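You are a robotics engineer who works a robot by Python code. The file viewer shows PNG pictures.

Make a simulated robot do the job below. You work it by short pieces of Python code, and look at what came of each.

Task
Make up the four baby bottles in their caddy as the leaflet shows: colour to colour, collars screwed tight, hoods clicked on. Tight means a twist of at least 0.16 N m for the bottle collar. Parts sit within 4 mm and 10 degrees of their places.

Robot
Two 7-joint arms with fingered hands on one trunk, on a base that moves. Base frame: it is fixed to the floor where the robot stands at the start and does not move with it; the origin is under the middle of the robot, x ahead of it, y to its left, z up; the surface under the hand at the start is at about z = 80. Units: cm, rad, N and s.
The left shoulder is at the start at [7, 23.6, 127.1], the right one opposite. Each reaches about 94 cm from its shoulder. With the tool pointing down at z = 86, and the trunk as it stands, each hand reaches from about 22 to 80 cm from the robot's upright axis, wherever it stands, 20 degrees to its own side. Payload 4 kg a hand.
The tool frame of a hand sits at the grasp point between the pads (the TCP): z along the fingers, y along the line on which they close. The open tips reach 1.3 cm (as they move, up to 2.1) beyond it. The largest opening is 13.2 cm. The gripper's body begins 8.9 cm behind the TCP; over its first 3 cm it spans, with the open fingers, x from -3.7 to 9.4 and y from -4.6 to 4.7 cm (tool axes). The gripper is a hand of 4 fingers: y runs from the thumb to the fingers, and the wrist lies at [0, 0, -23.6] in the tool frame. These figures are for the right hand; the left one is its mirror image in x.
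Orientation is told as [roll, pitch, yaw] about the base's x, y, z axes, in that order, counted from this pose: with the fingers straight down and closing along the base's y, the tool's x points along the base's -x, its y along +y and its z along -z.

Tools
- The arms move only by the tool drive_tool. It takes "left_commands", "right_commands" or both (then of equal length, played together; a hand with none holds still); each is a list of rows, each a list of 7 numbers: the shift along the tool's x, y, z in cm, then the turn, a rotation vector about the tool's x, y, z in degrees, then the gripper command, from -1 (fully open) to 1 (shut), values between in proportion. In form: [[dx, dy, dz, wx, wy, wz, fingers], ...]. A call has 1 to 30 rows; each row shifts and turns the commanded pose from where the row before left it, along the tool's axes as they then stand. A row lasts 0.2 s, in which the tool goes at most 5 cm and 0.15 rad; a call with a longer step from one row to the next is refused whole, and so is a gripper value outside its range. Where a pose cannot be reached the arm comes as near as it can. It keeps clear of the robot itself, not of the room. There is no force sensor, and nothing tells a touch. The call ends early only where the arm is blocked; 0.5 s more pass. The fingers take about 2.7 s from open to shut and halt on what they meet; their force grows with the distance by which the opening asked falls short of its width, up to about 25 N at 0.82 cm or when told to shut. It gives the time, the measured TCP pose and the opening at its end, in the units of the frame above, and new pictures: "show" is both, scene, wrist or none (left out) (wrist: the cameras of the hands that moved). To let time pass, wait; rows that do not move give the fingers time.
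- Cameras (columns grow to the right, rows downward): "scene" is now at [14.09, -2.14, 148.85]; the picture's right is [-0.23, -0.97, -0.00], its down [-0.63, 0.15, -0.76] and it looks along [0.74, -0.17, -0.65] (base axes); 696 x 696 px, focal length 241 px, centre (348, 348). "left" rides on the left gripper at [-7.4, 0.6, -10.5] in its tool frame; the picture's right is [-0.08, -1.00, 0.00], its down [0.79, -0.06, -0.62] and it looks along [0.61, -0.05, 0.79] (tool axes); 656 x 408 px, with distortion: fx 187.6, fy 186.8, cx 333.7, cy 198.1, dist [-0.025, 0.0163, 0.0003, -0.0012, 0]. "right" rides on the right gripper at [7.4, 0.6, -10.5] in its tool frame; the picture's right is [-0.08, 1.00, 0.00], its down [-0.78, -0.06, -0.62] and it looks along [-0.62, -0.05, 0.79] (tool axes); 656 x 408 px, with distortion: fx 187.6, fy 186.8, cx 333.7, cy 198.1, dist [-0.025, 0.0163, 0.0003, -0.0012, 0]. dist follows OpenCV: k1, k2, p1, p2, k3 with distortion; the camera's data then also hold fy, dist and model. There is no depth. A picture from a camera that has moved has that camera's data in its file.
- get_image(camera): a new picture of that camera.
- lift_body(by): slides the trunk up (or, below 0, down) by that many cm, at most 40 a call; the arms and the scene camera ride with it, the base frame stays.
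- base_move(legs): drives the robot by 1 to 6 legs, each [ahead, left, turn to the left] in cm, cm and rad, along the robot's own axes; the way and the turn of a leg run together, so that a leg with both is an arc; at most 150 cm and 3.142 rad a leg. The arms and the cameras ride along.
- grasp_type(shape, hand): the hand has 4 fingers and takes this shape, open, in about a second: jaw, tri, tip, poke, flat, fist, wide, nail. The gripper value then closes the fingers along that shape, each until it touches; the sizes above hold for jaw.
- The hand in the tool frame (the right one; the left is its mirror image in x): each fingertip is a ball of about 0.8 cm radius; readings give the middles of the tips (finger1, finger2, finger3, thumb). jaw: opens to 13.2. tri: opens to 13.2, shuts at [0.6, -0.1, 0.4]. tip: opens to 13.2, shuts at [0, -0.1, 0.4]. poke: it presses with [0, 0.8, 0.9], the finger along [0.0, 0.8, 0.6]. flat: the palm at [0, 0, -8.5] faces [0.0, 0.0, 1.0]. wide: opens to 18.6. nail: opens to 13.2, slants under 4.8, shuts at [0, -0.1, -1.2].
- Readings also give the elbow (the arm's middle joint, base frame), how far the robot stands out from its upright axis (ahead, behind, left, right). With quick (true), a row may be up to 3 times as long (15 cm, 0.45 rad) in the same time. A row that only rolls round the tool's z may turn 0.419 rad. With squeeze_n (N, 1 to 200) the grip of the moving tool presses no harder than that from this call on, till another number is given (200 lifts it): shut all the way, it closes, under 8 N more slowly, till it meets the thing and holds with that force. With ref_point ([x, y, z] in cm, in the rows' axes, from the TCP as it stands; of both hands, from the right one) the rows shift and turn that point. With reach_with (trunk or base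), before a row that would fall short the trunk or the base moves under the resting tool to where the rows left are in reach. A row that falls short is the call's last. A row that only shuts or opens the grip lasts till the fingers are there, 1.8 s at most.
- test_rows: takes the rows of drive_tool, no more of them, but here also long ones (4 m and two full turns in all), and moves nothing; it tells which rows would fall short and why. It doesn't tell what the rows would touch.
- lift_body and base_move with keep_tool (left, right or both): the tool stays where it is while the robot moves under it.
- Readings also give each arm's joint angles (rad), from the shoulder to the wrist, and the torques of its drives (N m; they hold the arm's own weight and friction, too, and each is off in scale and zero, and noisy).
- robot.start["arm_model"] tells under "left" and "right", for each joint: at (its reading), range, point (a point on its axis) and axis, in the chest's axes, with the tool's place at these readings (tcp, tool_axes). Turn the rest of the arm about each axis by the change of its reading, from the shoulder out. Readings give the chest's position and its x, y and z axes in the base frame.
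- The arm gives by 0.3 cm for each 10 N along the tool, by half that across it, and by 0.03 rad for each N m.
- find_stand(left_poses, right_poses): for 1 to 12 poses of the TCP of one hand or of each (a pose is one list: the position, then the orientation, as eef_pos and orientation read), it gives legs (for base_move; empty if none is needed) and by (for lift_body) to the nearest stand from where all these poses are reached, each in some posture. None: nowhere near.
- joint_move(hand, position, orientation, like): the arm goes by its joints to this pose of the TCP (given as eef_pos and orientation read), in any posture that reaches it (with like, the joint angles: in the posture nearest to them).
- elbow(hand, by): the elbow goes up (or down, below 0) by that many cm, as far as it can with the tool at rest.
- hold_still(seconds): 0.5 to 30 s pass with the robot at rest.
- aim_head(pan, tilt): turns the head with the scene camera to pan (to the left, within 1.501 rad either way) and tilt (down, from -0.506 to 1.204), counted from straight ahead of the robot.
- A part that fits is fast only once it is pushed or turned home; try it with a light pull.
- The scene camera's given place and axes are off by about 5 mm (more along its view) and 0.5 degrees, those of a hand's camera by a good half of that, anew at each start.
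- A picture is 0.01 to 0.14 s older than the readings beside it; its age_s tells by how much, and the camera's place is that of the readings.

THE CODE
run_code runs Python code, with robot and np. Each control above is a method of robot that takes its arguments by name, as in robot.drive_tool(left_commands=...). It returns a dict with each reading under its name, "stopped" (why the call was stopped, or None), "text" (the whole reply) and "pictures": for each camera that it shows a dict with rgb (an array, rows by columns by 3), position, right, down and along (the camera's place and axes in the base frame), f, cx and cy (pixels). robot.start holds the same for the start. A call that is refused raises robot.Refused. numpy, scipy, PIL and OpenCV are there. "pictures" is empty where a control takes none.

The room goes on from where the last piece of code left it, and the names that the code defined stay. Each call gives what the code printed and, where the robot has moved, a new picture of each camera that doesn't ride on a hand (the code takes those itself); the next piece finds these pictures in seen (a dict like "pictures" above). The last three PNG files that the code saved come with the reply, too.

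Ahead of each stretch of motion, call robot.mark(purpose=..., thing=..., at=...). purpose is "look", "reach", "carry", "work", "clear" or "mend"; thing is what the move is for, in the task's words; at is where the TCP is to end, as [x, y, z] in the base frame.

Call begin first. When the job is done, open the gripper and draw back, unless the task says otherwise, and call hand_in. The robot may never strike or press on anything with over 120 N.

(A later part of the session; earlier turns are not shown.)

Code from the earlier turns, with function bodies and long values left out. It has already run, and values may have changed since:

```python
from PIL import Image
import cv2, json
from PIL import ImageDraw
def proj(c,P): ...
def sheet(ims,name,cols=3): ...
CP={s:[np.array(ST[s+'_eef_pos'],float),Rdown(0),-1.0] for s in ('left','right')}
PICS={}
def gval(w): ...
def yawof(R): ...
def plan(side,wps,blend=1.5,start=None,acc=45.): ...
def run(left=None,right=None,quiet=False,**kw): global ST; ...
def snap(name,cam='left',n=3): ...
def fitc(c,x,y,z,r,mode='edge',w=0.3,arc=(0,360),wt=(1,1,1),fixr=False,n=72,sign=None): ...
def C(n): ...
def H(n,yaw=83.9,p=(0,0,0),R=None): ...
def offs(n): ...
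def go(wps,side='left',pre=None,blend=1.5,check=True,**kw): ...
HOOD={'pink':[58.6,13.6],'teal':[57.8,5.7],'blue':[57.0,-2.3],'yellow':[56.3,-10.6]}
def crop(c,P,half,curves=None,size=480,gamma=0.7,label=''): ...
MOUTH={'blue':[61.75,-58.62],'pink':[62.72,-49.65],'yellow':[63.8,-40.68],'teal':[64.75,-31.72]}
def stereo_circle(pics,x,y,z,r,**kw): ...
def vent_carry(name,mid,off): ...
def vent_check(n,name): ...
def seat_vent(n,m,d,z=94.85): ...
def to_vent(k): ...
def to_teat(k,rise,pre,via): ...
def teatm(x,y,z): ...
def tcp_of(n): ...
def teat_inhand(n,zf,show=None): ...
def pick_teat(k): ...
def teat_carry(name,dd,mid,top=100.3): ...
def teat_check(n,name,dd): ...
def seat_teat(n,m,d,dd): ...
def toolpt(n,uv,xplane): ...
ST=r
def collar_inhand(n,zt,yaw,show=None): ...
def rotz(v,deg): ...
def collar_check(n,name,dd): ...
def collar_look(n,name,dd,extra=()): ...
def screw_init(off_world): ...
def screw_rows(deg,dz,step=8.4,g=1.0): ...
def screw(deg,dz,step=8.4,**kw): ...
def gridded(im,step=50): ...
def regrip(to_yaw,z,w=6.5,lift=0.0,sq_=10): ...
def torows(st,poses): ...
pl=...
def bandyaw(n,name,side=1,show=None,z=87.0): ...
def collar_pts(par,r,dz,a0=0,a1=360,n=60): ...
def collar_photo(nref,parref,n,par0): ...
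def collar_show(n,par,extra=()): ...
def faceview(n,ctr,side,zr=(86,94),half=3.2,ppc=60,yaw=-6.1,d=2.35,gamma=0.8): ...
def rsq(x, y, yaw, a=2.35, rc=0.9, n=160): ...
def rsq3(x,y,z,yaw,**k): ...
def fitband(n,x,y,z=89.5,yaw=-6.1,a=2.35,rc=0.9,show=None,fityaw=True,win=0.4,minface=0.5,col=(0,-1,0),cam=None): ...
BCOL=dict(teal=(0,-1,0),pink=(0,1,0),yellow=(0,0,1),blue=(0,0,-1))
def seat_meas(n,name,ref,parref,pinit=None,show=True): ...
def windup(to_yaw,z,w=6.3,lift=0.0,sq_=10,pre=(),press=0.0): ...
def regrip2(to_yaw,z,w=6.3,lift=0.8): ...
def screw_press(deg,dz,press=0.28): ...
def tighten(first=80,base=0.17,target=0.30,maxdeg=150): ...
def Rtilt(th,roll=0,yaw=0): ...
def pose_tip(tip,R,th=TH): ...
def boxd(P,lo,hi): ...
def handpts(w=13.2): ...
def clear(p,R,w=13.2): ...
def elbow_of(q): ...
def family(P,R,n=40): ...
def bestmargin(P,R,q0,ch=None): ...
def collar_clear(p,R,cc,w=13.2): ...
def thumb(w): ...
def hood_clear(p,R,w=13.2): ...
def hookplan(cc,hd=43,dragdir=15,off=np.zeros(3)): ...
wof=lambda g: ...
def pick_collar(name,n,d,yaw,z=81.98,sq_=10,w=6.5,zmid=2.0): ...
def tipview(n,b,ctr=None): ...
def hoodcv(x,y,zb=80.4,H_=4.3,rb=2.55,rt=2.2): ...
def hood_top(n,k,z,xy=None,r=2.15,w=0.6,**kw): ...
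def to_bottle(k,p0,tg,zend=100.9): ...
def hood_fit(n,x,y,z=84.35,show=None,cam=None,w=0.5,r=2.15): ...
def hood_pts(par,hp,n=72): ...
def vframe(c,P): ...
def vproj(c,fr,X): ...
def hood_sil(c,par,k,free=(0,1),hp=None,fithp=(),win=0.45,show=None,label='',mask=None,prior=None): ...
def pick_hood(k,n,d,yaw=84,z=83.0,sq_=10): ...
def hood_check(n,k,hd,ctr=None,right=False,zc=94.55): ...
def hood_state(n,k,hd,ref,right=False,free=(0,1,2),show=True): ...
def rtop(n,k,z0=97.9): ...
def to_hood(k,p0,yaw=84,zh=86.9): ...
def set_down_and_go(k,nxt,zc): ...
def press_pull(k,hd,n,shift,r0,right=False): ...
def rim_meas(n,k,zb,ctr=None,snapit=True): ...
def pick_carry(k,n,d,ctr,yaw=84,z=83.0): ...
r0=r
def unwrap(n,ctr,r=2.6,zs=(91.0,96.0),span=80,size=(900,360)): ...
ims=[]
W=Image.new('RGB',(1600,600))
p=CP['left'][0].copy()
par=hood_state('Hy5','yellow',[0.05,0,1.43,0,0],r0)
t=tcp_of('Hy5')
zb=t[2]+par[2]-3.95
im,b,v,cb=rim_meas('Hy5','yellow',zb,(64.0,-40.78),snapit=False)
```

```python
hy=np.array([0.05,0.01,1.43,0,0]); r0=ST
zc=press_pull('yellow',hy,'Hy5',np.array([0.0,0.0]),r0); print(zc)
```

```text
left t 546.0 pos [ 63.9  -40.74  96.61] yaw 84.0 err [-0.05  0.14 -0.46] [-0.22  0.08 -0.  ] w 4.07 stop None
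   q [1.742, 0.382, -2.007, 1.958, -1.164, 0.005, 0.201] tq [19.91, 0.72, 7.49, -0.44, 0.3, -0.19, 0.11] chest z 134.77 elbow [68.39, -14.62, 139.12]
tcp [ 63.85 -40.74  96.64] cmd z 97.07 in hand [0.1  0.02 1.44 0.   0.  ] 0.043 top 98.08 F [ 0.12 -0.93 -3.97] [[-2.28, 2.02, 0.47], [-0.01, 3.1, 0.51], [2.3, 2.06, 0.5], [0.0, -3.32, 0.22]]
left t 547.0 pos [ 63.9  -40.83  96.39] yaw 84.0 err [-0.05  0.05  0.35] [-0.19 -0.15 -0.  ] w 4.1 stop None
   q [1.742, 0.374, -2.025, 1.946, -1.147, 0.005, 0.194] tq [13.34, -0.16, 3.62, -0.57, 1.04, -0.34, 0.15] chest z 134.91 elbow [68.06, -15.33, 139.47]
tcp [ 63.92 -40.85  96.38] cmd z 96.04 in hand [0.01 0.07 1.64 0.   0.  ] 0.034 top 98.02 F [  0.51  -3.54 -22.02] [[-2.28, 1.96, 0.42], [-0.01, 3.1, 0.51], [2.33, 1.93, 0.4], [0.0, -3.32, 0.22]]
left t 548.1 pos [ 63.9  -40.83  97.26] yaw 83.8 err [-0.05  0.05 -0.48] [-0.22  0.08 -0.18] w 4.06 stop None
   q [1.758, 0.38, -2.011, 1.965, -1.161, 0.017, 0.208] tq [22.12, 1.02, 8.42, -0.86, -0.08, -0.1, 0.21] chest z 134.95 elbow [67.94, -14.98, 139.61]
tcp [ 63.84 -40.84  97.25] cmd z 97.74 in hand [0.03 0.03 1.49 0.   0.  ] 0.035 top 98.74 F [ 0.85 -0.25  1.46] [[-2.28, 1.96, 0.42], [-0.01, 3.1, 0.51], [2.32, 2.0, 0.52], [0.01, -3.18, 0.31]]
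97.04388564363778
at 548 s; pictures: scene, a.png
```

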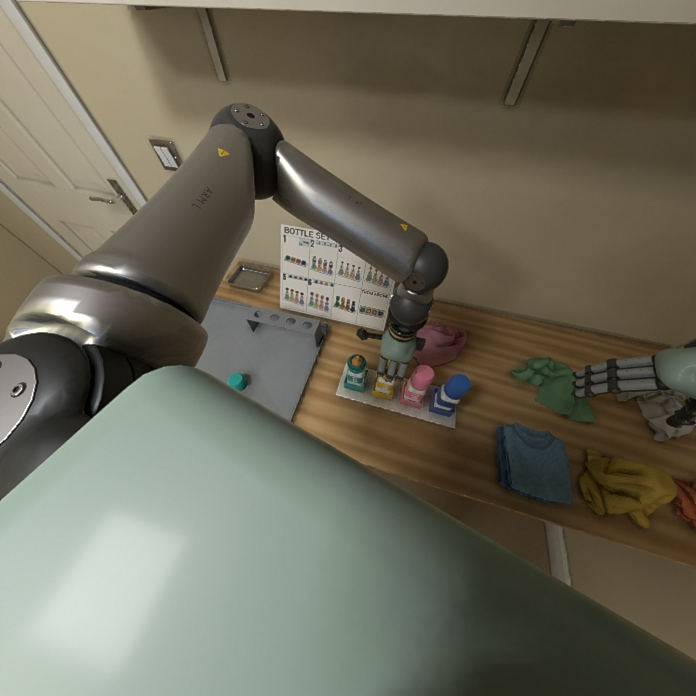

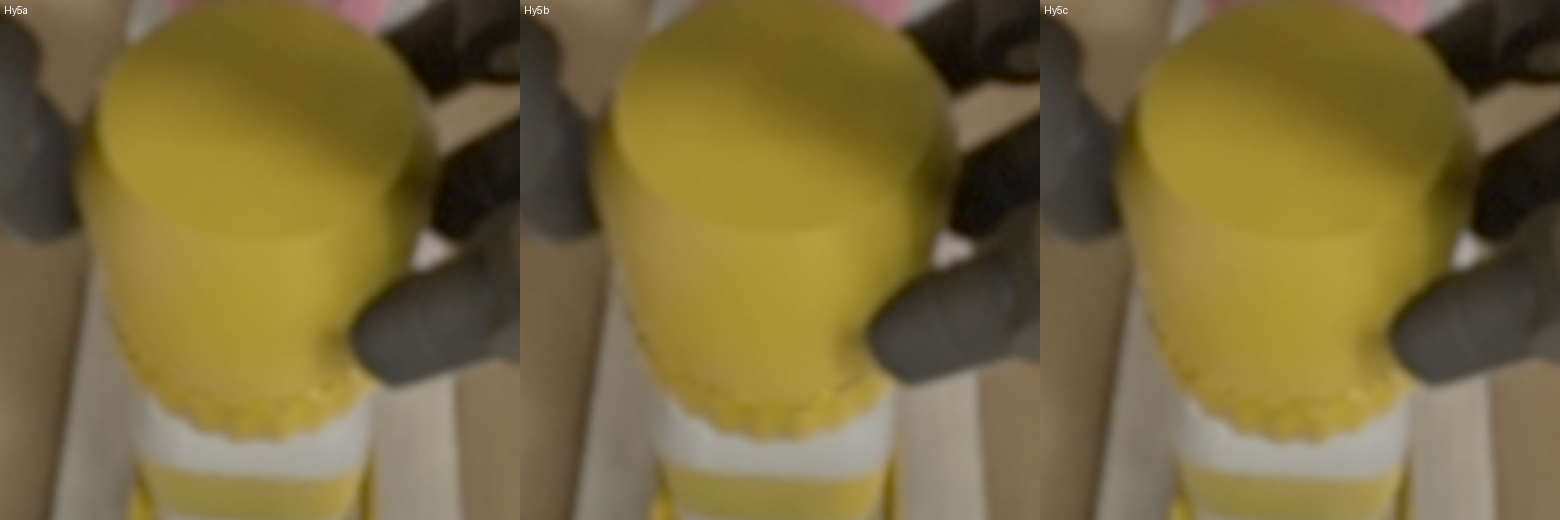

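```python
r=set_down_and_go('yellow','teal',zc-0.07)
snap('Ht'); sh=[]; d=hood_sil(C('Ht'),[*HOOD['teal'],84.35,0,0],'teal',show=sh)[0]; print(d,tcp_of('Ht'),offs('Ht'))
sheet(sh+[crop(C('Ht'),[*HOOD['teal'],83],9,size=520,gamma=0.7)],'a.png')
```

```text
[63.9, -40.75, 96.37] 6.71
left t 554.2 pos [58.27  5.79 86.13] yaw 83.9 err [ 0.12  0.04 -0.77] [-0.28  0.09 -0.12] w 6.65 stop None
   q [1.524, 1.806, -2.18, 2.073, -0.97, -0.284, -1.169] tq [3.76, 1.67, 6.58, 1.72, -0.13, -0.23, 0.22] chest z 134.89 elbow [39.45, 20.6, 133.18]
[58.3   5.48 84.35  0.    0.  ] [58.18  5.87 86.16] [ 0.03  0.12 -0.74]
at 554 s; pictures: scene, a.png
```

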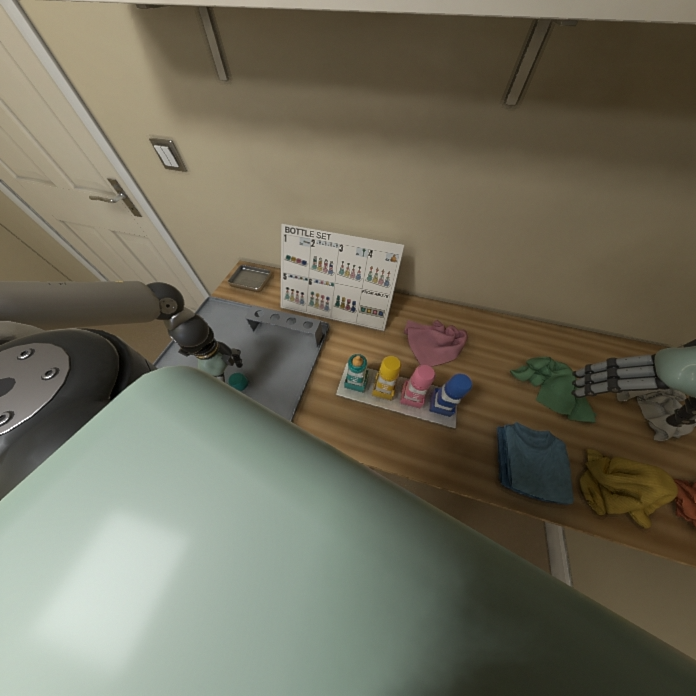

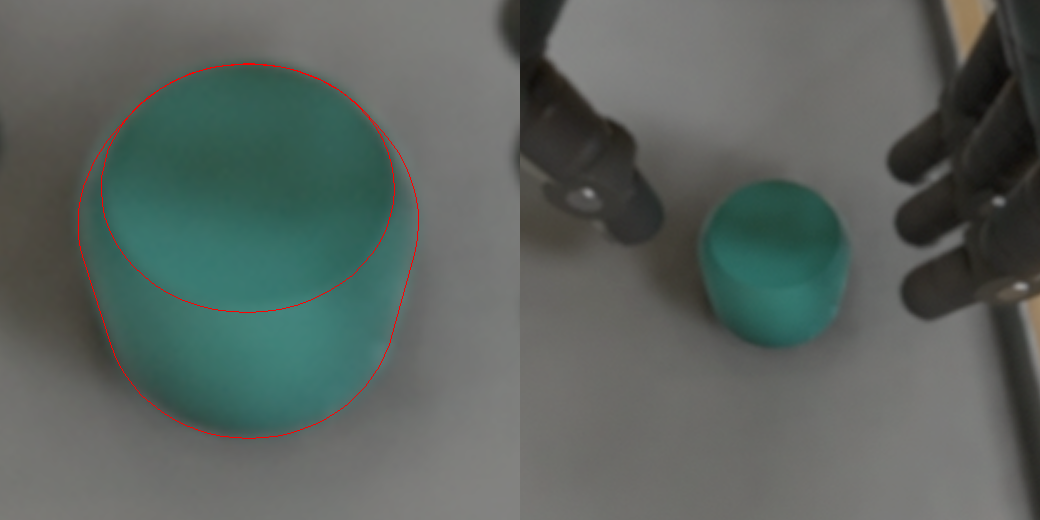

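```python
ht=pick_carry('teal','Ht',d,(64.92,-31.8)); r0=ST
```

```text
left t 557.1 pos [58.14  5.39 82.86] yaw 83.9 err [-0.01 -0.05 -0.82] [-0.28  0.09 -0.12] w 4.25 stop None
   q [1.395, 1.709, -2.19, 2.018, -0.815, -0.286, -1.159] tq [5.38, 4.45, 6.73, 2.0, -0.04, -0.21, 0.19] chest z 134.76 elbow [42.42, 19.67, 133.5]
[[-2.33, 2.14, 0.61], [-0.01, 3.22, 0.47], [2.34, 2.16, 0.62], [-0.03, -3.61, 0.29]]
in hand [-0.06  0.18  1.45  0.    0.  ]
left t 561.8 pos [ 64.87 -31.57  97.26] yaw 83.9 err [ 0.05  0.15 -0.74] [-0.28  0.09 -0.12] w 4.04 stop None
   q [1.759, 0.667, -2.014, 2.131, -1.211, -0.047, 0.08] tq [19.95, 0.74, 7.86, 0.3, -0.07, -0.22, 0.11] chest z 134.69 elbow [66.79, -5.0, 138.61]
[[-2.35, 2.01, 0.6], [0.01, 3.01, 0.47], [2.31, 1.98, 0.4], [-0.01, -3.36, 0.29]]
in hand [-0.03  0.1   1.45  0.    0.  ]
bottom z 94.81937054370066 offs [ 0.03  0.16 -0.68] hood by grip [ 64.94 -31.54]
Htu tcp [ 64.84 -31.57  97.31] band [ 64.91 -31.59] collar [ 64.98 -31.54] hood bottom [ 64.98 -31.52] 0.012 -> hood-collar [0.03 0.04]
at 562 s; pictures: scene, a.png
```

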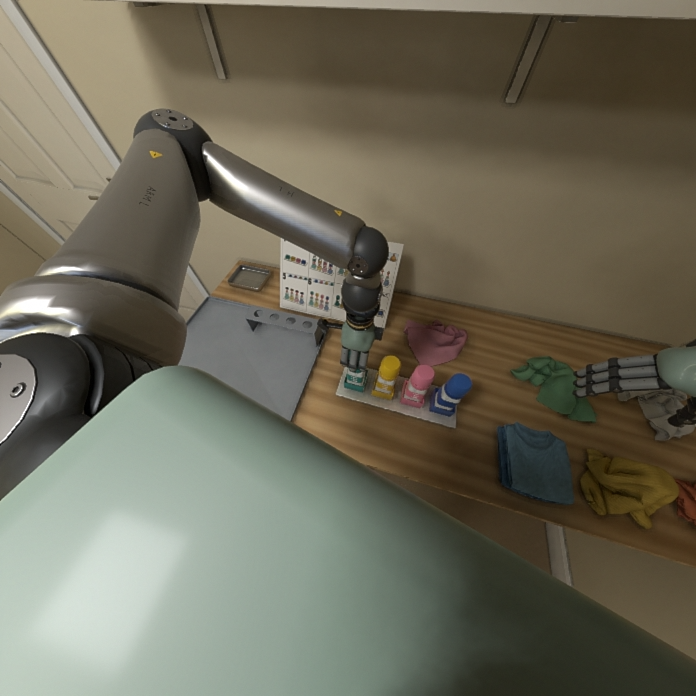

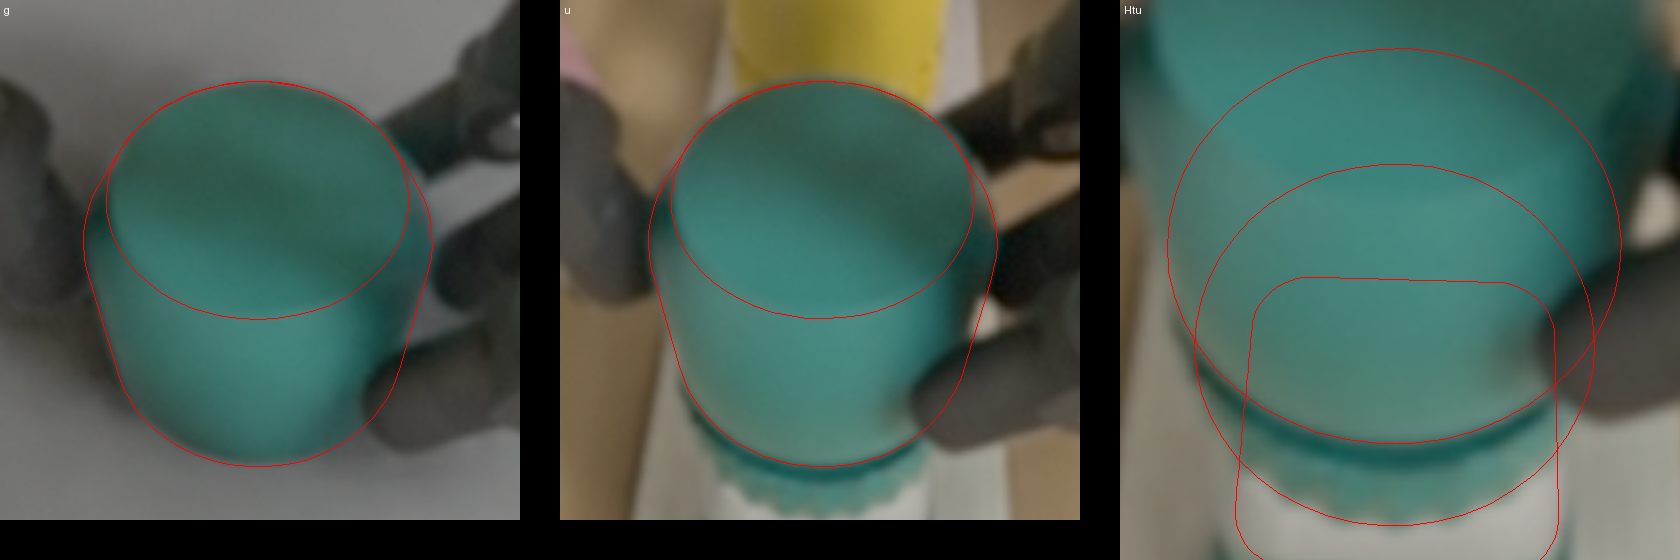

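```python
zc=press_pull('teal',ht,'Htu',np.array([-0.04,0.0]),r0); print(zc)
```

```text
left t 562.8 pos [ 64.94 -31.73  96.71] yaw 83.9 err [ 0.16 -0.01 -0.49] [-0.22  0.08 -0.12] w 4.04 stop None
   q [1.744, 0.661, -2.019, 2.121, -1.203, -0.063, 0.073] tq [18.51, 0.83, 7.22, 0.03, 0.15, -0.21, 0.13] chest z 134.7 elbow [66.92, -5.36, 138.51]
tcp [ 64.88 -31.67  96.64] cmd z 97.20 in hand [0.02 0.11 1.43 0.   0.  ] 0.035 top 98.06 F [ 0.54 -0.62 -3.82] [[-2.35, 2.01, 0.6], [0.01, 3.01, 0.47], [2.31, 1.98, 0.4], [-0.01, -3.36, 0.29]]
left t 563.8 pos [ 64.87 -31.71  96.34] yaw 84.1 err [0.09 0.01 0.17] [-0.33 -0.37  0.11] w 4.06 stop None
   q [1.735, 0.66, -2.019, 2.115, -1.199, -0.073, 0.072] tq [10.88, 0.06, 2.63, 0.98, 0.84, -0.07, 0.16] chest z 134.75 elbow [67.34, -5.0, 138.15]
tcp [ 64.87 -31.77  96.4 ] cmd z 96.17 in hand [0.03 0.14 1.56 0.   0.  ] 0.026 top 97.96 F [ -2.33  -2.21 -23.67] [[-2.36, 1.91, 0.43], [-0.04, 3.06, 0.41], [2.3, 1.86, 0.54], [-0.03, -3.29, 0.32]]
left t 564.8 pos [ 64.73 -31.57  97.32] yaw 83.9 err [-0.05  0.15 -0.55] [-0.39  0.1  -0.06] w 4.07 stop None
   q [1.752, 0.67, -2.007, 2.136, -1.216, -0.052, 0.082] tq [19.47, 0.34, 8.02, -0.13, -0.04, -0.09, 0.11] chest z 134.57 elbow [66.97, -5.15, 138.89]
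tcp [ 64.65 -31.59  97.28] cmd z 97.87 in hand [-0.04  0.12  1.5   0.    0.  ] 0.033 top 98.78 F [ 0.82 -1.05 -0.47] [[-2.29, 1.94, 0.45], [0.04, 3.14, 0.44], [2.38, 2.03, 0.48], [-0.03, -3.29, 0.32]]
97.1657968009247
at 565 s; pictures: scene, a.png
```

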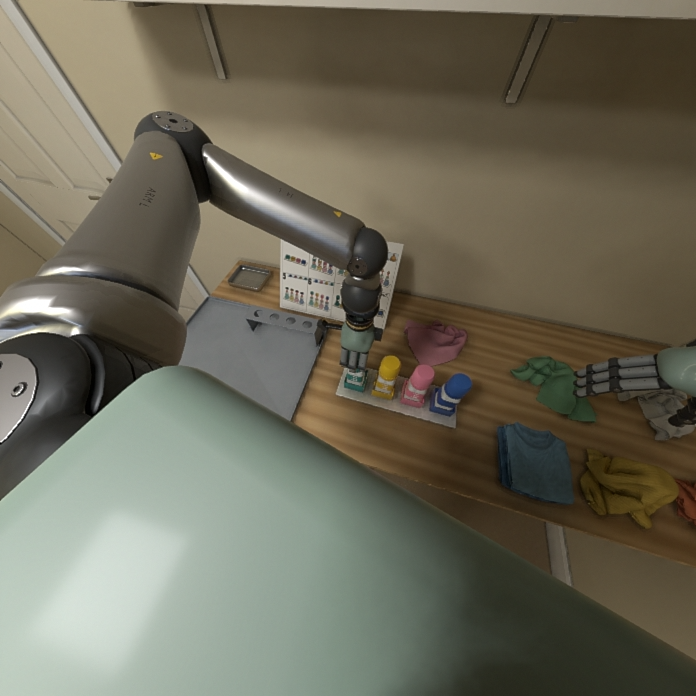

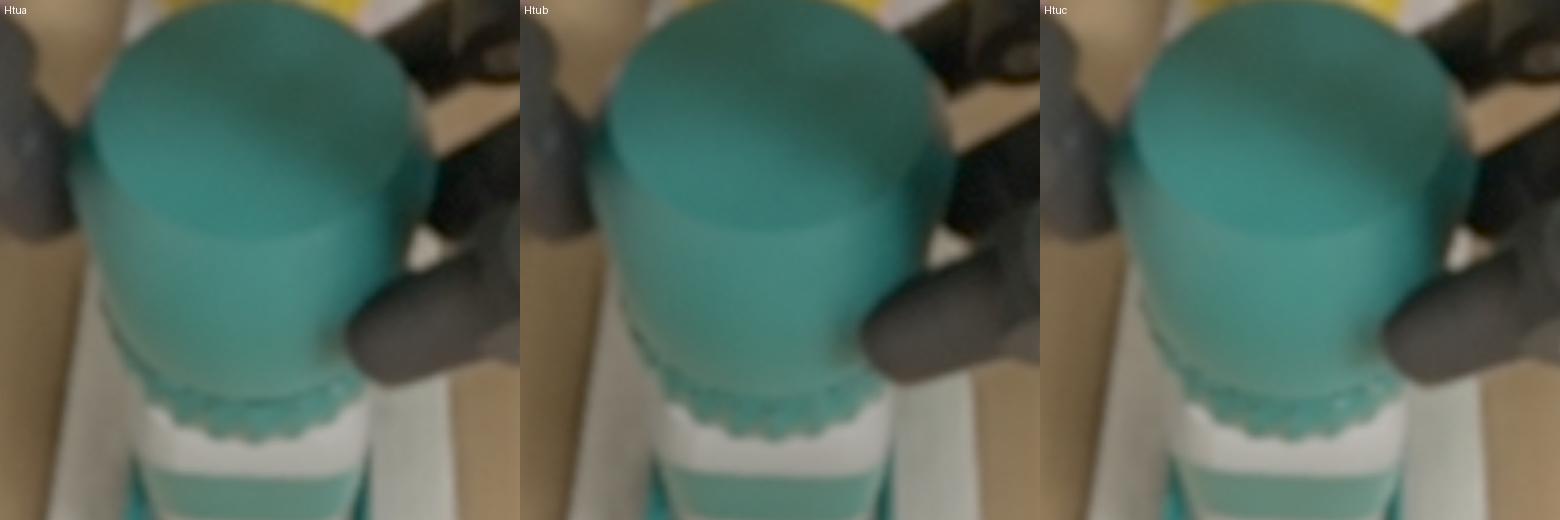

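```python
for n in ['Htu','Htua','Htub']:
    print(n,fitband(n,64.9,-31.65,z=89.05,col=BCOL['teal']))
print('c',fitband('Htuc',64.75,-31.6,z=89.8,col=BCOL['teal']))
for n in ['Hy5a','Hy5b']:
    print(n,fitband(n,64.0,-40.8,z=89.05,col=BCOL['yellow']))
p=CP['left'][0]; q=np.array([p[0],p[1],zc-0.07])
W=[dict(p=[q[0],q[1],101.2],v=14),dict(p=[64.5,-24,100.6],v=22,g=-1),dict(p=[58,-13,97],v=22)]
pp=plan('left',W,blend=1.2,start=(q,CP['left'][1],gval(6.5)))
print(len(pp),robot.test_rows(left_commands=torows(CP['left'],pp))['text'])
```

```text
Htu (array([ 64.91, -31.59,  -6.01]), np.float64(0.020582934698067573))
Htua (array([ 65.02, -31.74,  -6.66]), np.float64(0.01450858450357819))
Htub (array([ 64.99, -31.81,  -6.51]), np.float64(0.021142721828081478))
c (array([ 64.81, -31.68,  -6.92]), np.float64(0.020086247261814794))
Hy5a (array([ 63.9 , -40.82,  -8.25]), np.float64(0.01611366765000549))
Hy5b (array([ 63.95, -40.85,  -7.82]), np.float64(0.011307075331204227))
15 every row is in reach
left fingertips at the last pose, as now bent (base frame): [[56.4, -10.4, 95.7], [55.0, -12.6, 95.7], [55.8, -15.0, 95.7], [61.3, -13.2, 95.9]]
at 565 s; pictures: scene
```

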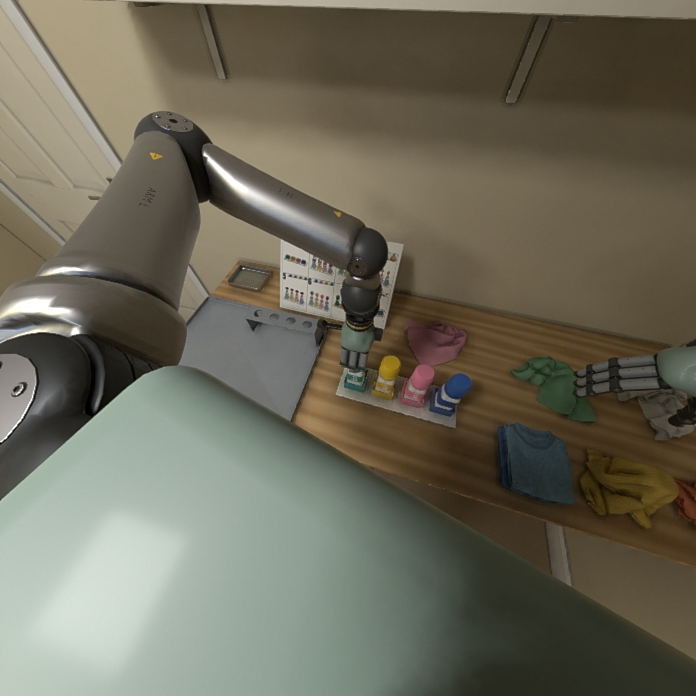

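```python
p,R,g=CP['left']; q=np.array([p[0]+0.04,p[1],zc-0.07])
robot.mark(purpose='clear',thing='teal hood',at=[58,-13,97])
r=run(left=plan('left',[dict(p=q,v=2.5)],blend=0)+[(q,R,gval(6.5))],quiet=True,squeeze_n=10); print(r['left_eef_pos'],r['left_width'])
assert r['left_width']>6
W=[dict(p=[q[0],q[1],101.4],v=14),dict(p=[64.5,-24,100.6],v=22,g=gval(9.5)),dict(p=[58,-13,97],v=22,g=-1)]
r=go(W,blend=1.0)
snap('F'); snap('Fr','right'); snap('Fs','scene',n=6)
sheet([crop(C('Fs'),[63.2,-45,89],22,size=800,gamma=0.7),crop(C('F'),[63.5,-40,90],16,size=800,gamma=0.7)],'a.png')
sheet([crop(C('Fr'),[62.5,-54,90],16,size=800,gamma=0.7)],'b.png')
```

```text
[64.86, -31.64, 96.43] 6.64
left t 569.5 pos [ 58.09 -12.94  96.22] yaw 83.9 err [ 0.09  0.06 -0.78] [-0.39  0.1  -0.06] w 10.29 stop None
   q [1.812, 1.34, -2.159, 2.48, -1.299, -0.243, -0.257] tq [10.65, -1.49, 6.1, 1.47, 0.01, -0.23, 0.14] chest z 134.63 elbow [54.52, 13.93, 135.33]
at 570 s; pictures: scene, a.png, b.png
```

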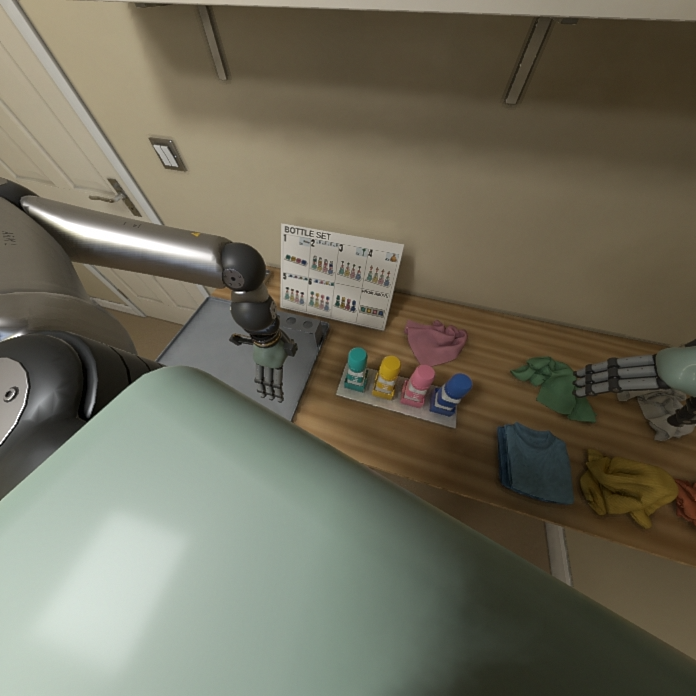

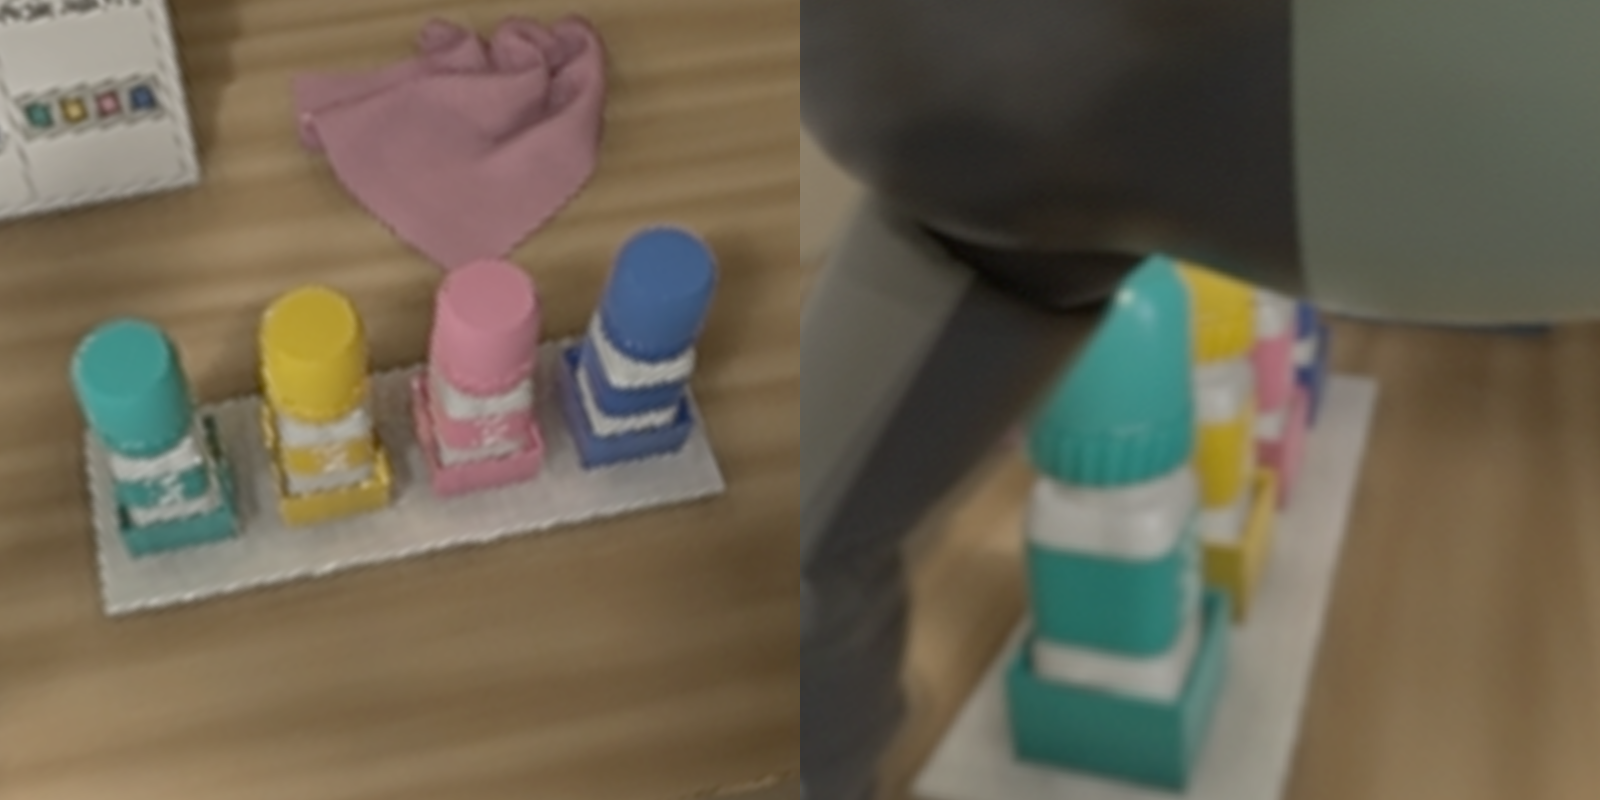

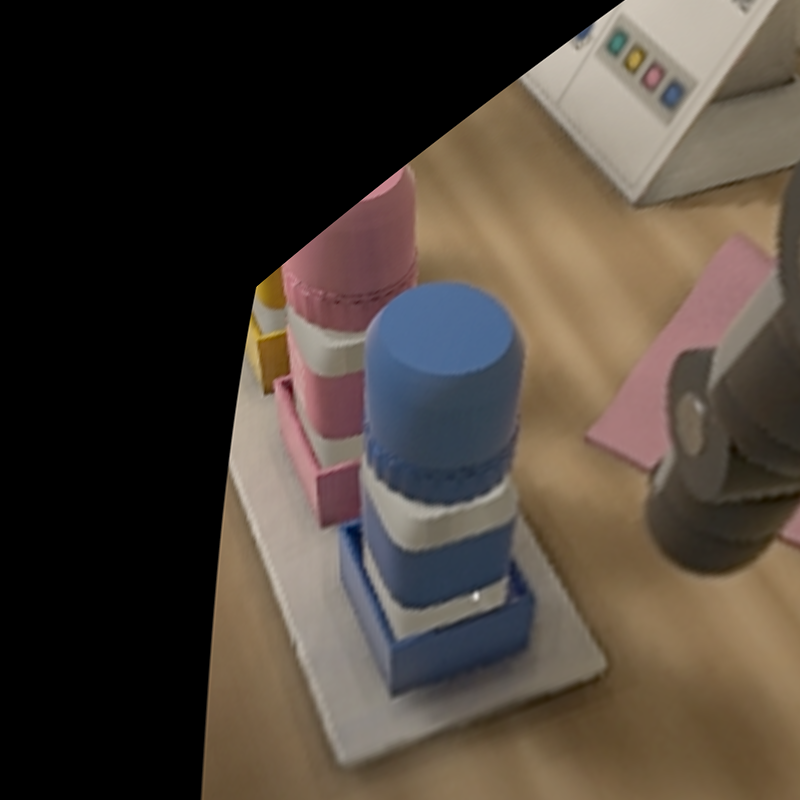

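```python
print(list(PICS.keys()))
cs=C('Fs'); sh=[]
for k in ['teal','yellow','pink','blue']:
    par,_,e=hood_sil(cs,[*MOUTH[k],98.0,0,0],k,free=(0,1),show=sh,label=k,mask=lambda a:(a<20)|(a>160),win=0.6); print(k,par,'%.3f'%e)
sheet(sh,'a.png')
for k in ['blue','pink']:
    try: print(k,fitband('Fr',*MOUTH[k],z=89.05,col=BCOL[k]))
    except Exception as ex: print(k,ex)
print(type(pl), np.array(pl).shape if not isinstance(pl,dict) else pl.keys())
sheet([crop(cs,[63.2,-45,82],22,[np.array(pl)] if not isinstance(pl,(dict,)) else None,size=800,gamma=0.7),crop(cs,[85,-27,88],20,size=800,gamma=0.8)],'b.png')
```

```text
['S0', 'L0', 'R0', 'L1', 'S1', 'L2', 'L3', 'S2', 'R1', 'L4', 'S3', 'L5', 'R2', 'S4', 'L6', 'R3', 'L7', 'R4', 'L8', 'R5', 'S5', 'L9', 'L10', 'L11', 'L12', 'S6', 'R6', 'L12g', 'L13', 'R7', 'L14', 'L15', 'S7', 'R8', 'L15g', 'L16', 'L17', 'V4h', 'S8', 'R9', 'V4d', 'V4g', 'V4u', 'Vb', 'R10', 'Vb2', 'R11', 'V3h', 'R12', 'S9', 'V3u', 'Vp', 'V2h', 'R13', 'S10', 'V2u', 'N0', 'S11', 'V2d', 'V2g', 'V2x', 'S12', 'V2y', 'Vy', 'V1h', 'S13', 'V1g', 'V1u', 'Vt', 'T4h', 'S14', 'T4g', 'T4u', 'Tt', 'Tt2', 'T3h', 'S15', 'T3g', 'T3u', 'Ty', 'Ty2', 'T2h', 'S16', 'T2g', 'T2u', 'Tp', 'Tp2', 'T1h', 'S17', 'R14', 'T1g', 'T1u', 'Tb', 'Tb2', 'R15', 'Tb3', 'R16', 'K0', 'R17', 'Cp', 'Cpg', 'Cpu', 'Cp1', 'S18', 'R18', 'R19', 'Cp2', 'R20', 'Cp3', 'R21', 'Cp4', 'R22', 'Cp5', 'R23', 'Cp6', 'R24', 'Cp7', 'S_pre_tight', 'R_pre_tight', 'pk3', 'S_post_tight', 'R_post_tight', 'pk4', 'Ct', 'R25', 'Ctg', 'Ctu', 'Ct1', 'Ct2', 'Ct3', 'Ct4', 'S20', 'Ct5', 'Ct6', 'Ct7', 'Ct8', 'Ct9', 'Ct10', 'S21', 'R26', 'Ct11', 'Ct12', 'Ct13', 'Ct14', 'Ct15', 'S22', 'R27', 'Cy', 'Cyg', 'Cyu', 'Cy1', 'Cy2', 'Cy3', 'Cy4', 'Cy5', 'Cy6', 'Cy7', 'Cb', 'S23', 'Cb1', 'S24', 'Cb2', 'Cb3', 'Cb3g', 'Cb3u', 'S25', 'Cb4', 'R28',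 'Cb5', 'R29', 'Cb6', 'Cb7', 'R30', 'Cb8', 'R31', 'Cb9', 'R32', 'Cb10', 'R33', 'Cb11', 'R34', 'Cb12', 'R35', 'Cb13', 'R36', 'Cb14', 'R37', 'Cb15', 'R38', 'Cb16', 'R39', 'Cb17', 'R40', 'Cb18', 'R41', 'Cb19', 'Cb20', 'R42', 'S26', 'Hb', 'Hbg', 'Hbu', 'Hb1', 'Hb1r', 'Hb2', 'Hb2r', 'Hb3', 'Hb3r', 'Hb4', 'Hb4r', 'Hb5', 'Hb5r', 'Hp', 'R43', 'Hpg', 'Hpu', 'Hp1', 'Hp2', 'Hp2r', 'Hp2a', 'R44', 'Hp3', 'Hp4', 'R45', 'Hp5', 'R46', 'Hp6', 'R47', 'Hp7', 'R48', 'Hp8', 'R49', 'Hy', 'R50', 'S27', 'Hyg', 'Hyu', 'Hy2', 'Hy2a', 'Hy3', 'Hy4', 'Hy5', 'Hy5a', 'Hy5b', 'Hy5c', 'Ht', 'Htg', 'Htu', 'Htua', 'Htub', 'Htuc', 'F', 'Fr', 'Fs']
teal [ 65.51 -31.48  98.     0.     0.  ] 0.025
yellow [ 64.44 -40.74  98.     0.     0.  ] 0.094
pink [ 63.13 -49.61  98.     0.     0.  ] 0.126
blue [ 61.63 -58.66  98.     0.     0.  ] 0.036
blue (array([ 61.8 , -58.06,  -8.36]), np.float64(0.02114050555083573))
pink (array([ 62.82, -49.48,  -5.25]), np.float64(0.04986475066333229))
<class 'numpy.ndarray'> (5, 3)
at 570 s; pictures: a.png, b.png
```

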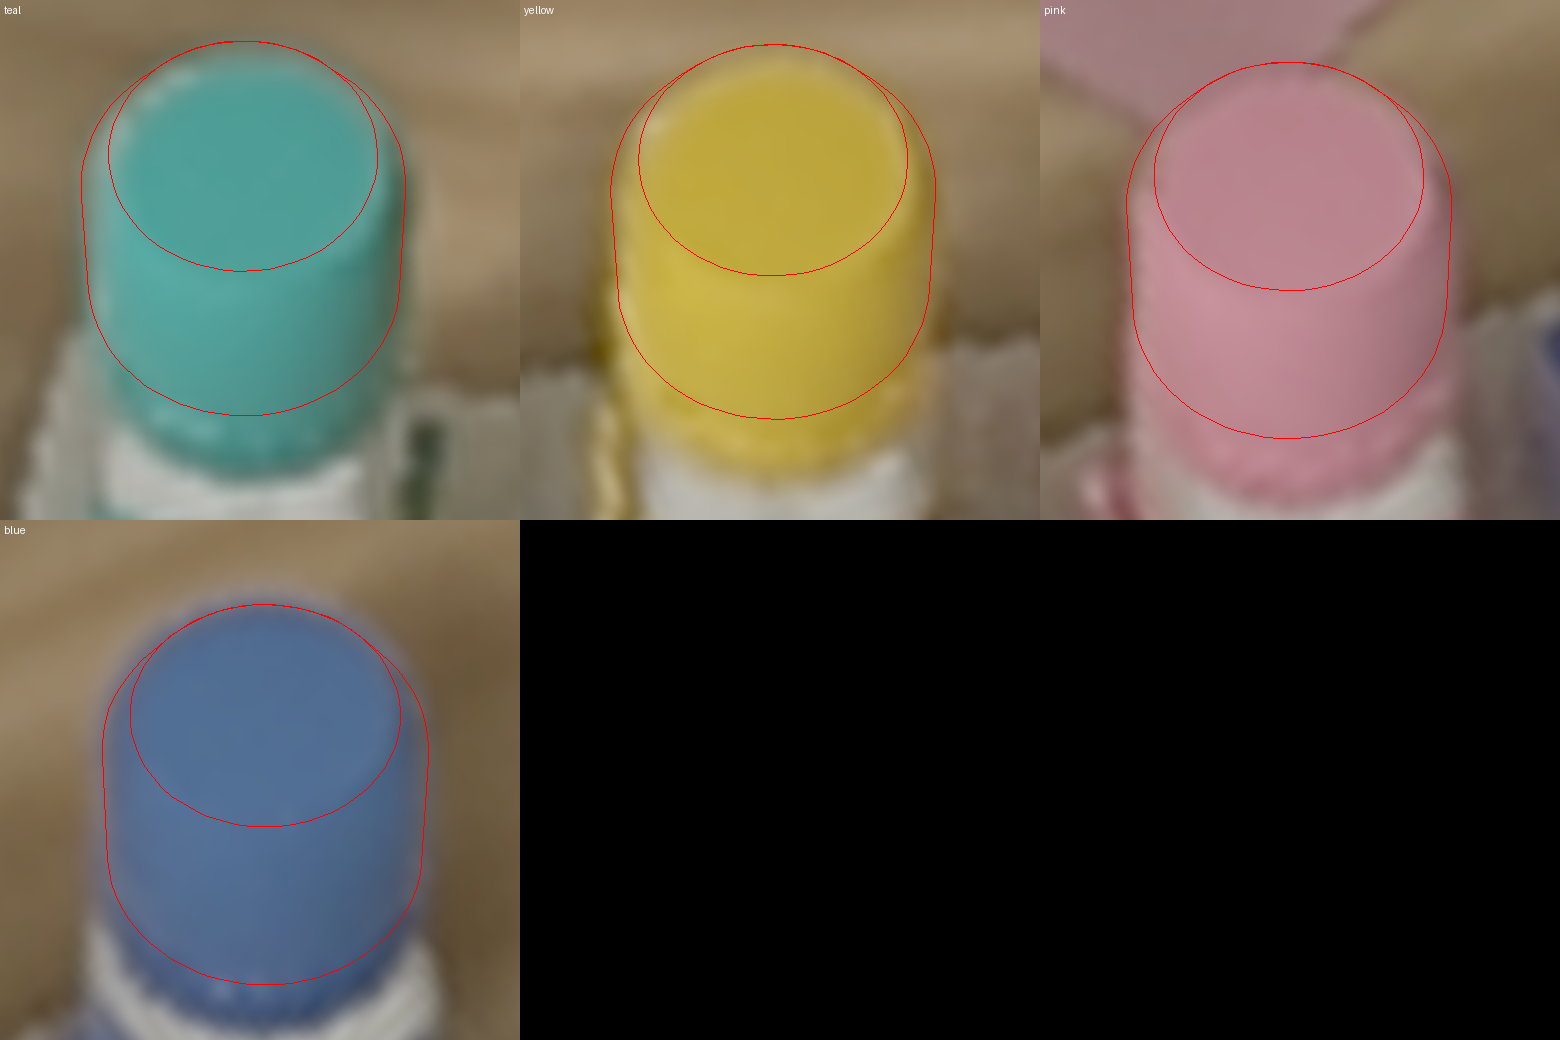

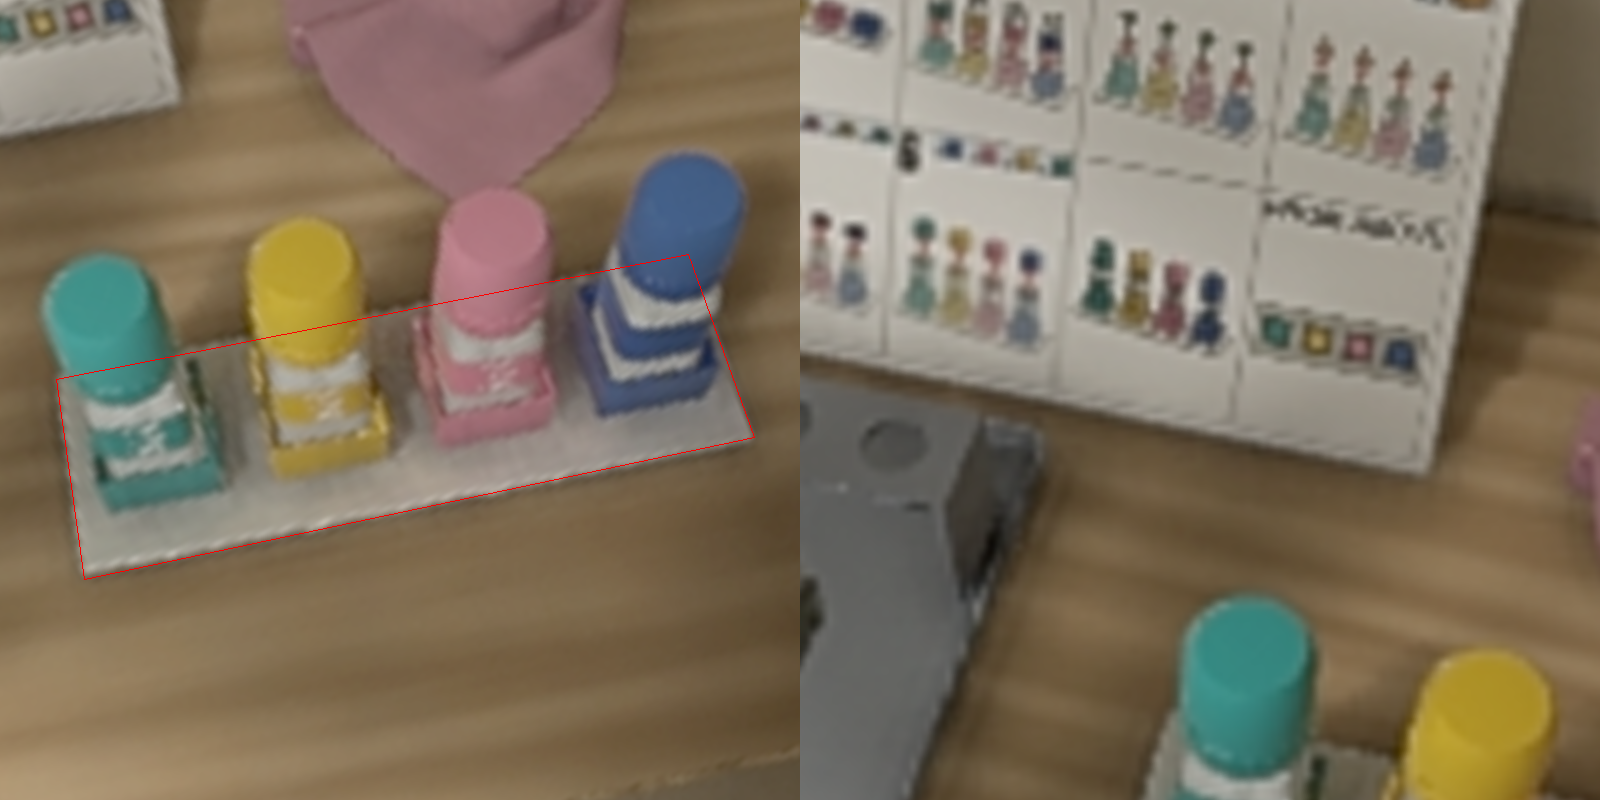

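```python
cs=C('Fs')
# leaflet corners in the last scene picture
def ray(c,u,v):
    d=c['along']+(u-c['cx'])/c['f']*c['right']+(v-c['cy'])/c['f']*c['down']; return d/np.linalg.norm(d)
o=cs['position']
def onz(u,v,z): d=ray(cs,u,v); return o+d*(z-o[2])/d[2]
A=onz(279,306,80.1); B=onz(386,331,80.1); print(A,B)
Lc=(A+B)/2+np.array([3,0,12.])
res=[]
for n in PICS:
    try:
        c=C(n); d=Lc-c['position']; D=np.linalg.norm(d)
        if d@c['along']/D<0.35: continue
        uv=proj(c,np.array([Lc,Lc+[0,1,0],Lc+[0,0,1]])); h,w=c['rgb'].shape[:2]
        if 20<uv[0,0]<w-20 and 20<uv[0,1]<h-20:
            a=uv[1]-uv[0];b=uv[2]-uv[0]; res.append((np.sqrt(abs(a[0]*b[1]-a[1]*b[0])),n,PICS[n]['cam'],D))
    except Exception as e: pass
res.sort(reverse=True); print([(round(a,1),n) for a,n,_,_ in res[:30]])
sheet([crop(C(n),Lc,22,size=530,gamma=0.9,label=n) for _,n,_,_ in res[:6]],'a.png')
sheet([Image.fromarray(PICS[n]['rgb'].astype(np.uint8)) for n in ['S0','S2']],'b.png')
```

```text
[93.03  3.63 80.1 ] [ 87.67 -39.94  80.1 ]
[(np.float64(13.6), 'Ct13'), (np.float64(12.8), 'Cp'), (np.float64(12.5), 'V4d'), (np.float64(12.4), 'V4g'), (np.float64(11.0), 'Ct12'), (np.float64(10.4), 'V4h'), (np.float64(10.0), 'T1u'), (np.float64(10.0), 'T1h'), (np.float64(9.6), 'L4'), (np.float64(9.5), 'T2u'), (np.float64(9.5), 'T2h'), (np.float64(9.2), 'T3u'), (np.float64(9.2), 'T3h'), (np.float64(9.1), 'T4u'), (np.float64(9.0), 'Hp'), (np.float64(8.9), 'L12g'), (np.float64(8.9), 'T4h'), (np.float64(8.5), 'Cy4'), (np.float64(7.6), 'Cy5'), (np.float64(7.4), 'V3h'), (np.float64(6.7), 'V4u'), (np.float64(6.4), 'V2d'), (np.float64(6.3), 'Ct3'), (np.float64(6.3), 'Ct4'), (np.float64(6.3), 'L15g'), (np.float64(6.2), 'Ct9'), (np.float64(6.2), 'V2g'), (np.float64(6.2), 'Ct7'), (np.float64(6.2), 'V2y'),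 (np.float64(6.1), 'Ct8')]
at 570 s; pictures: a.png, b.png
```

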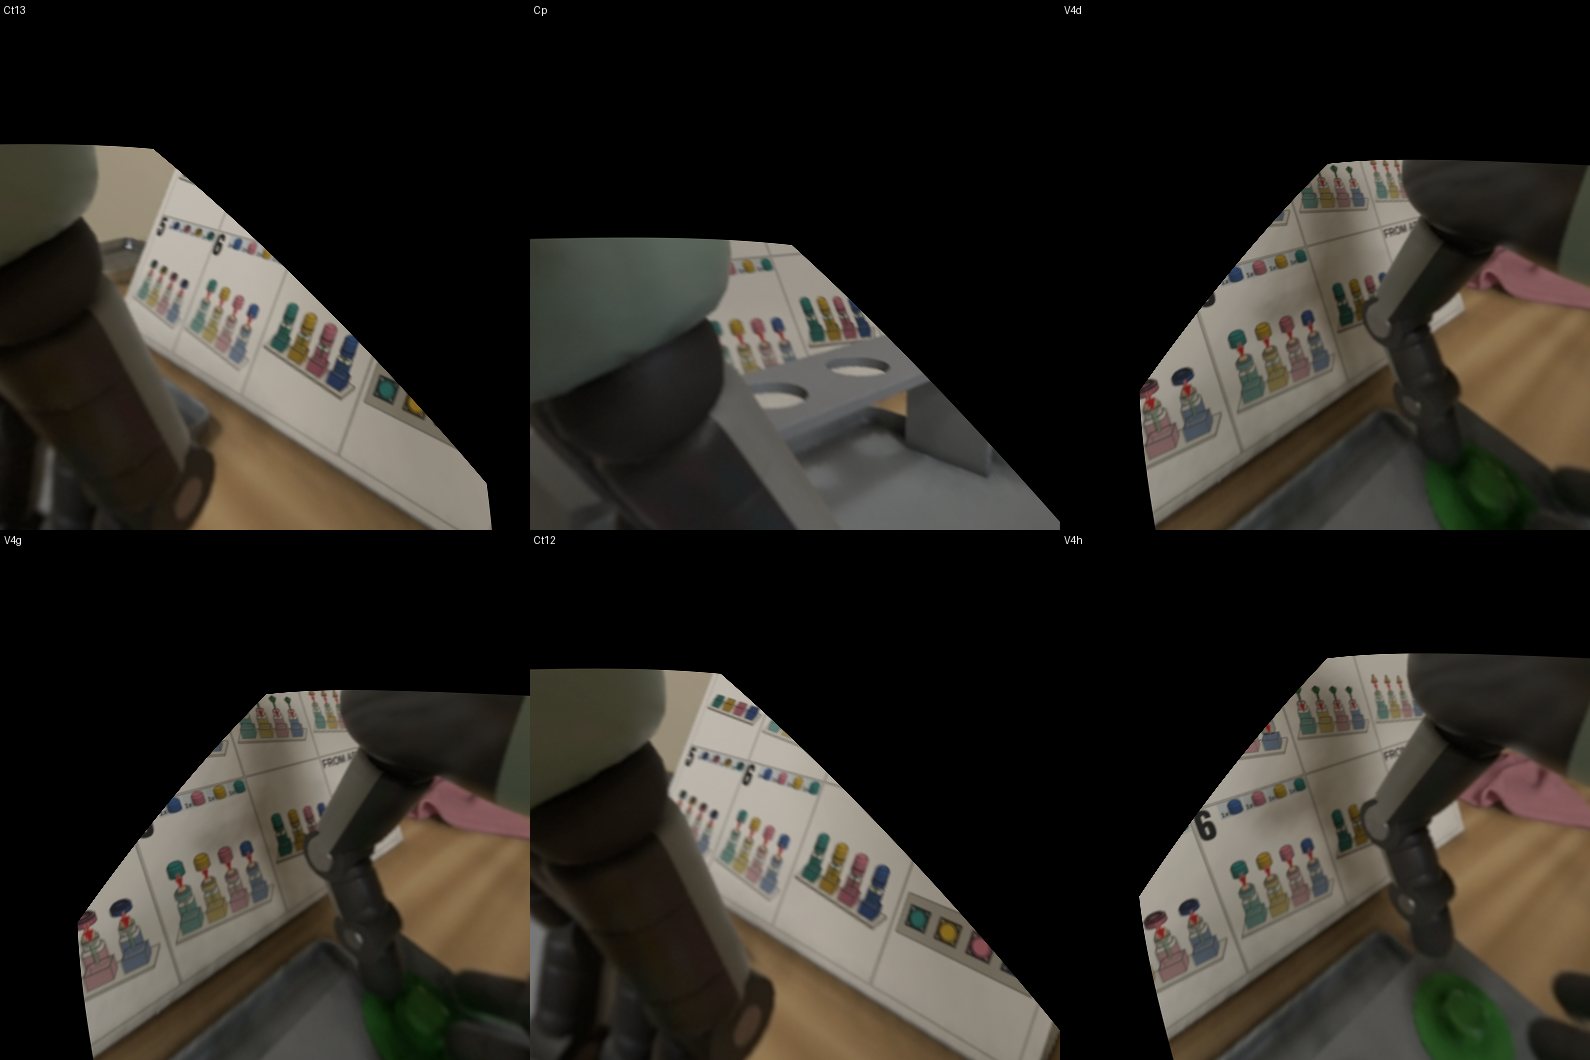

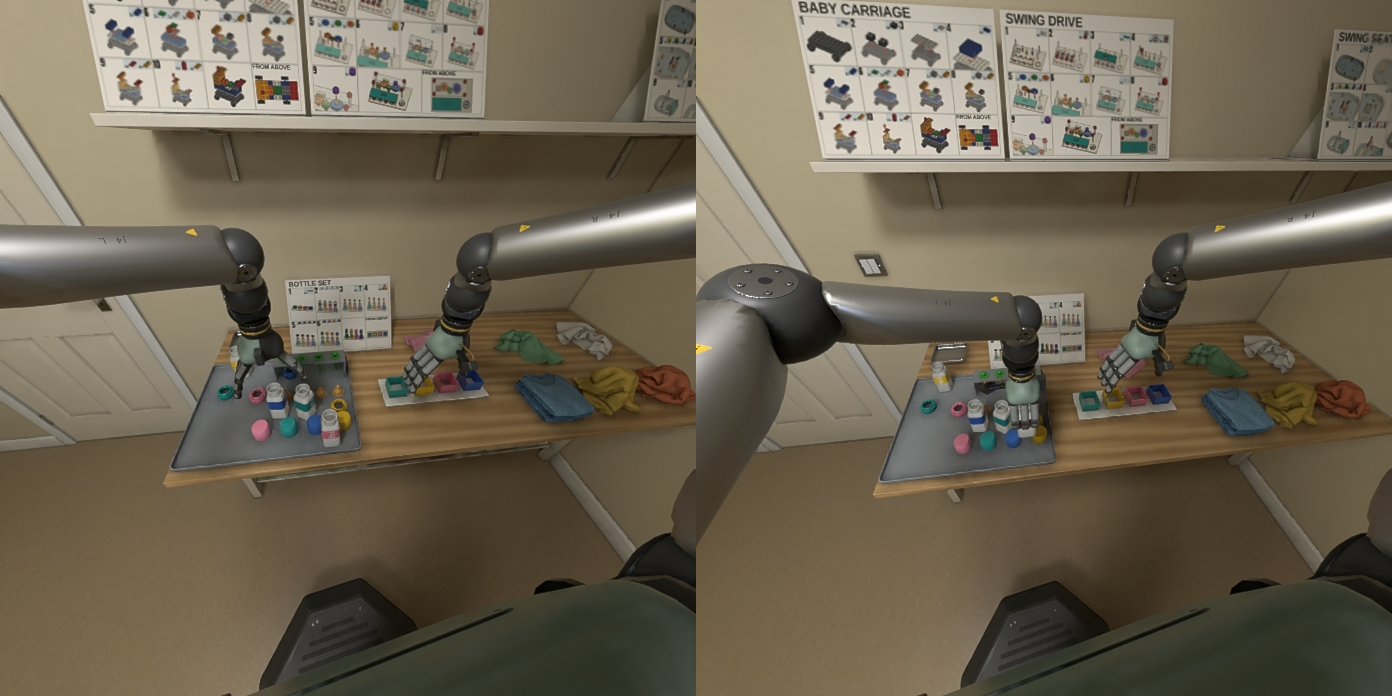

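```python
def repoint(c,P,half,size,uv):
    P=np.array(P,float); d=P-c['position']; D=np.linalg.norm(d); d/=D
    r=np.cross(d,[0,0,1.]); r/=np.linalg.norm(r); dn=np.cross(d,r)
    return P+(uv[0]/size*2-1)*half*r+(uv[1]/size*2-1)*half*dn
ims=[]
for n,uv,hf in [('Ct13',(315,350),5),('Ct12',(315,345),5),('Cp',(305,320),4),('V4d',(225,365),5)]:
    c=C(n); ims.append(crop(c,repoint(c,Lc,22,530,uv),hf,size=700,gamma=0.7,label=n))
sheet(ims[:2],'a.png'); sheet(ims[2:],'b.png')
ims=[]
for n in ['Cb20','Hb1','Hp8']:
    ims.append(crop(C(n),[*MOUTH['blue'],88],6,size=520,gamma=0.6,label=n))
sheet(ims,'c.png')
```

```text
at 570 s; pictures: a.png, b.png, c.png
```

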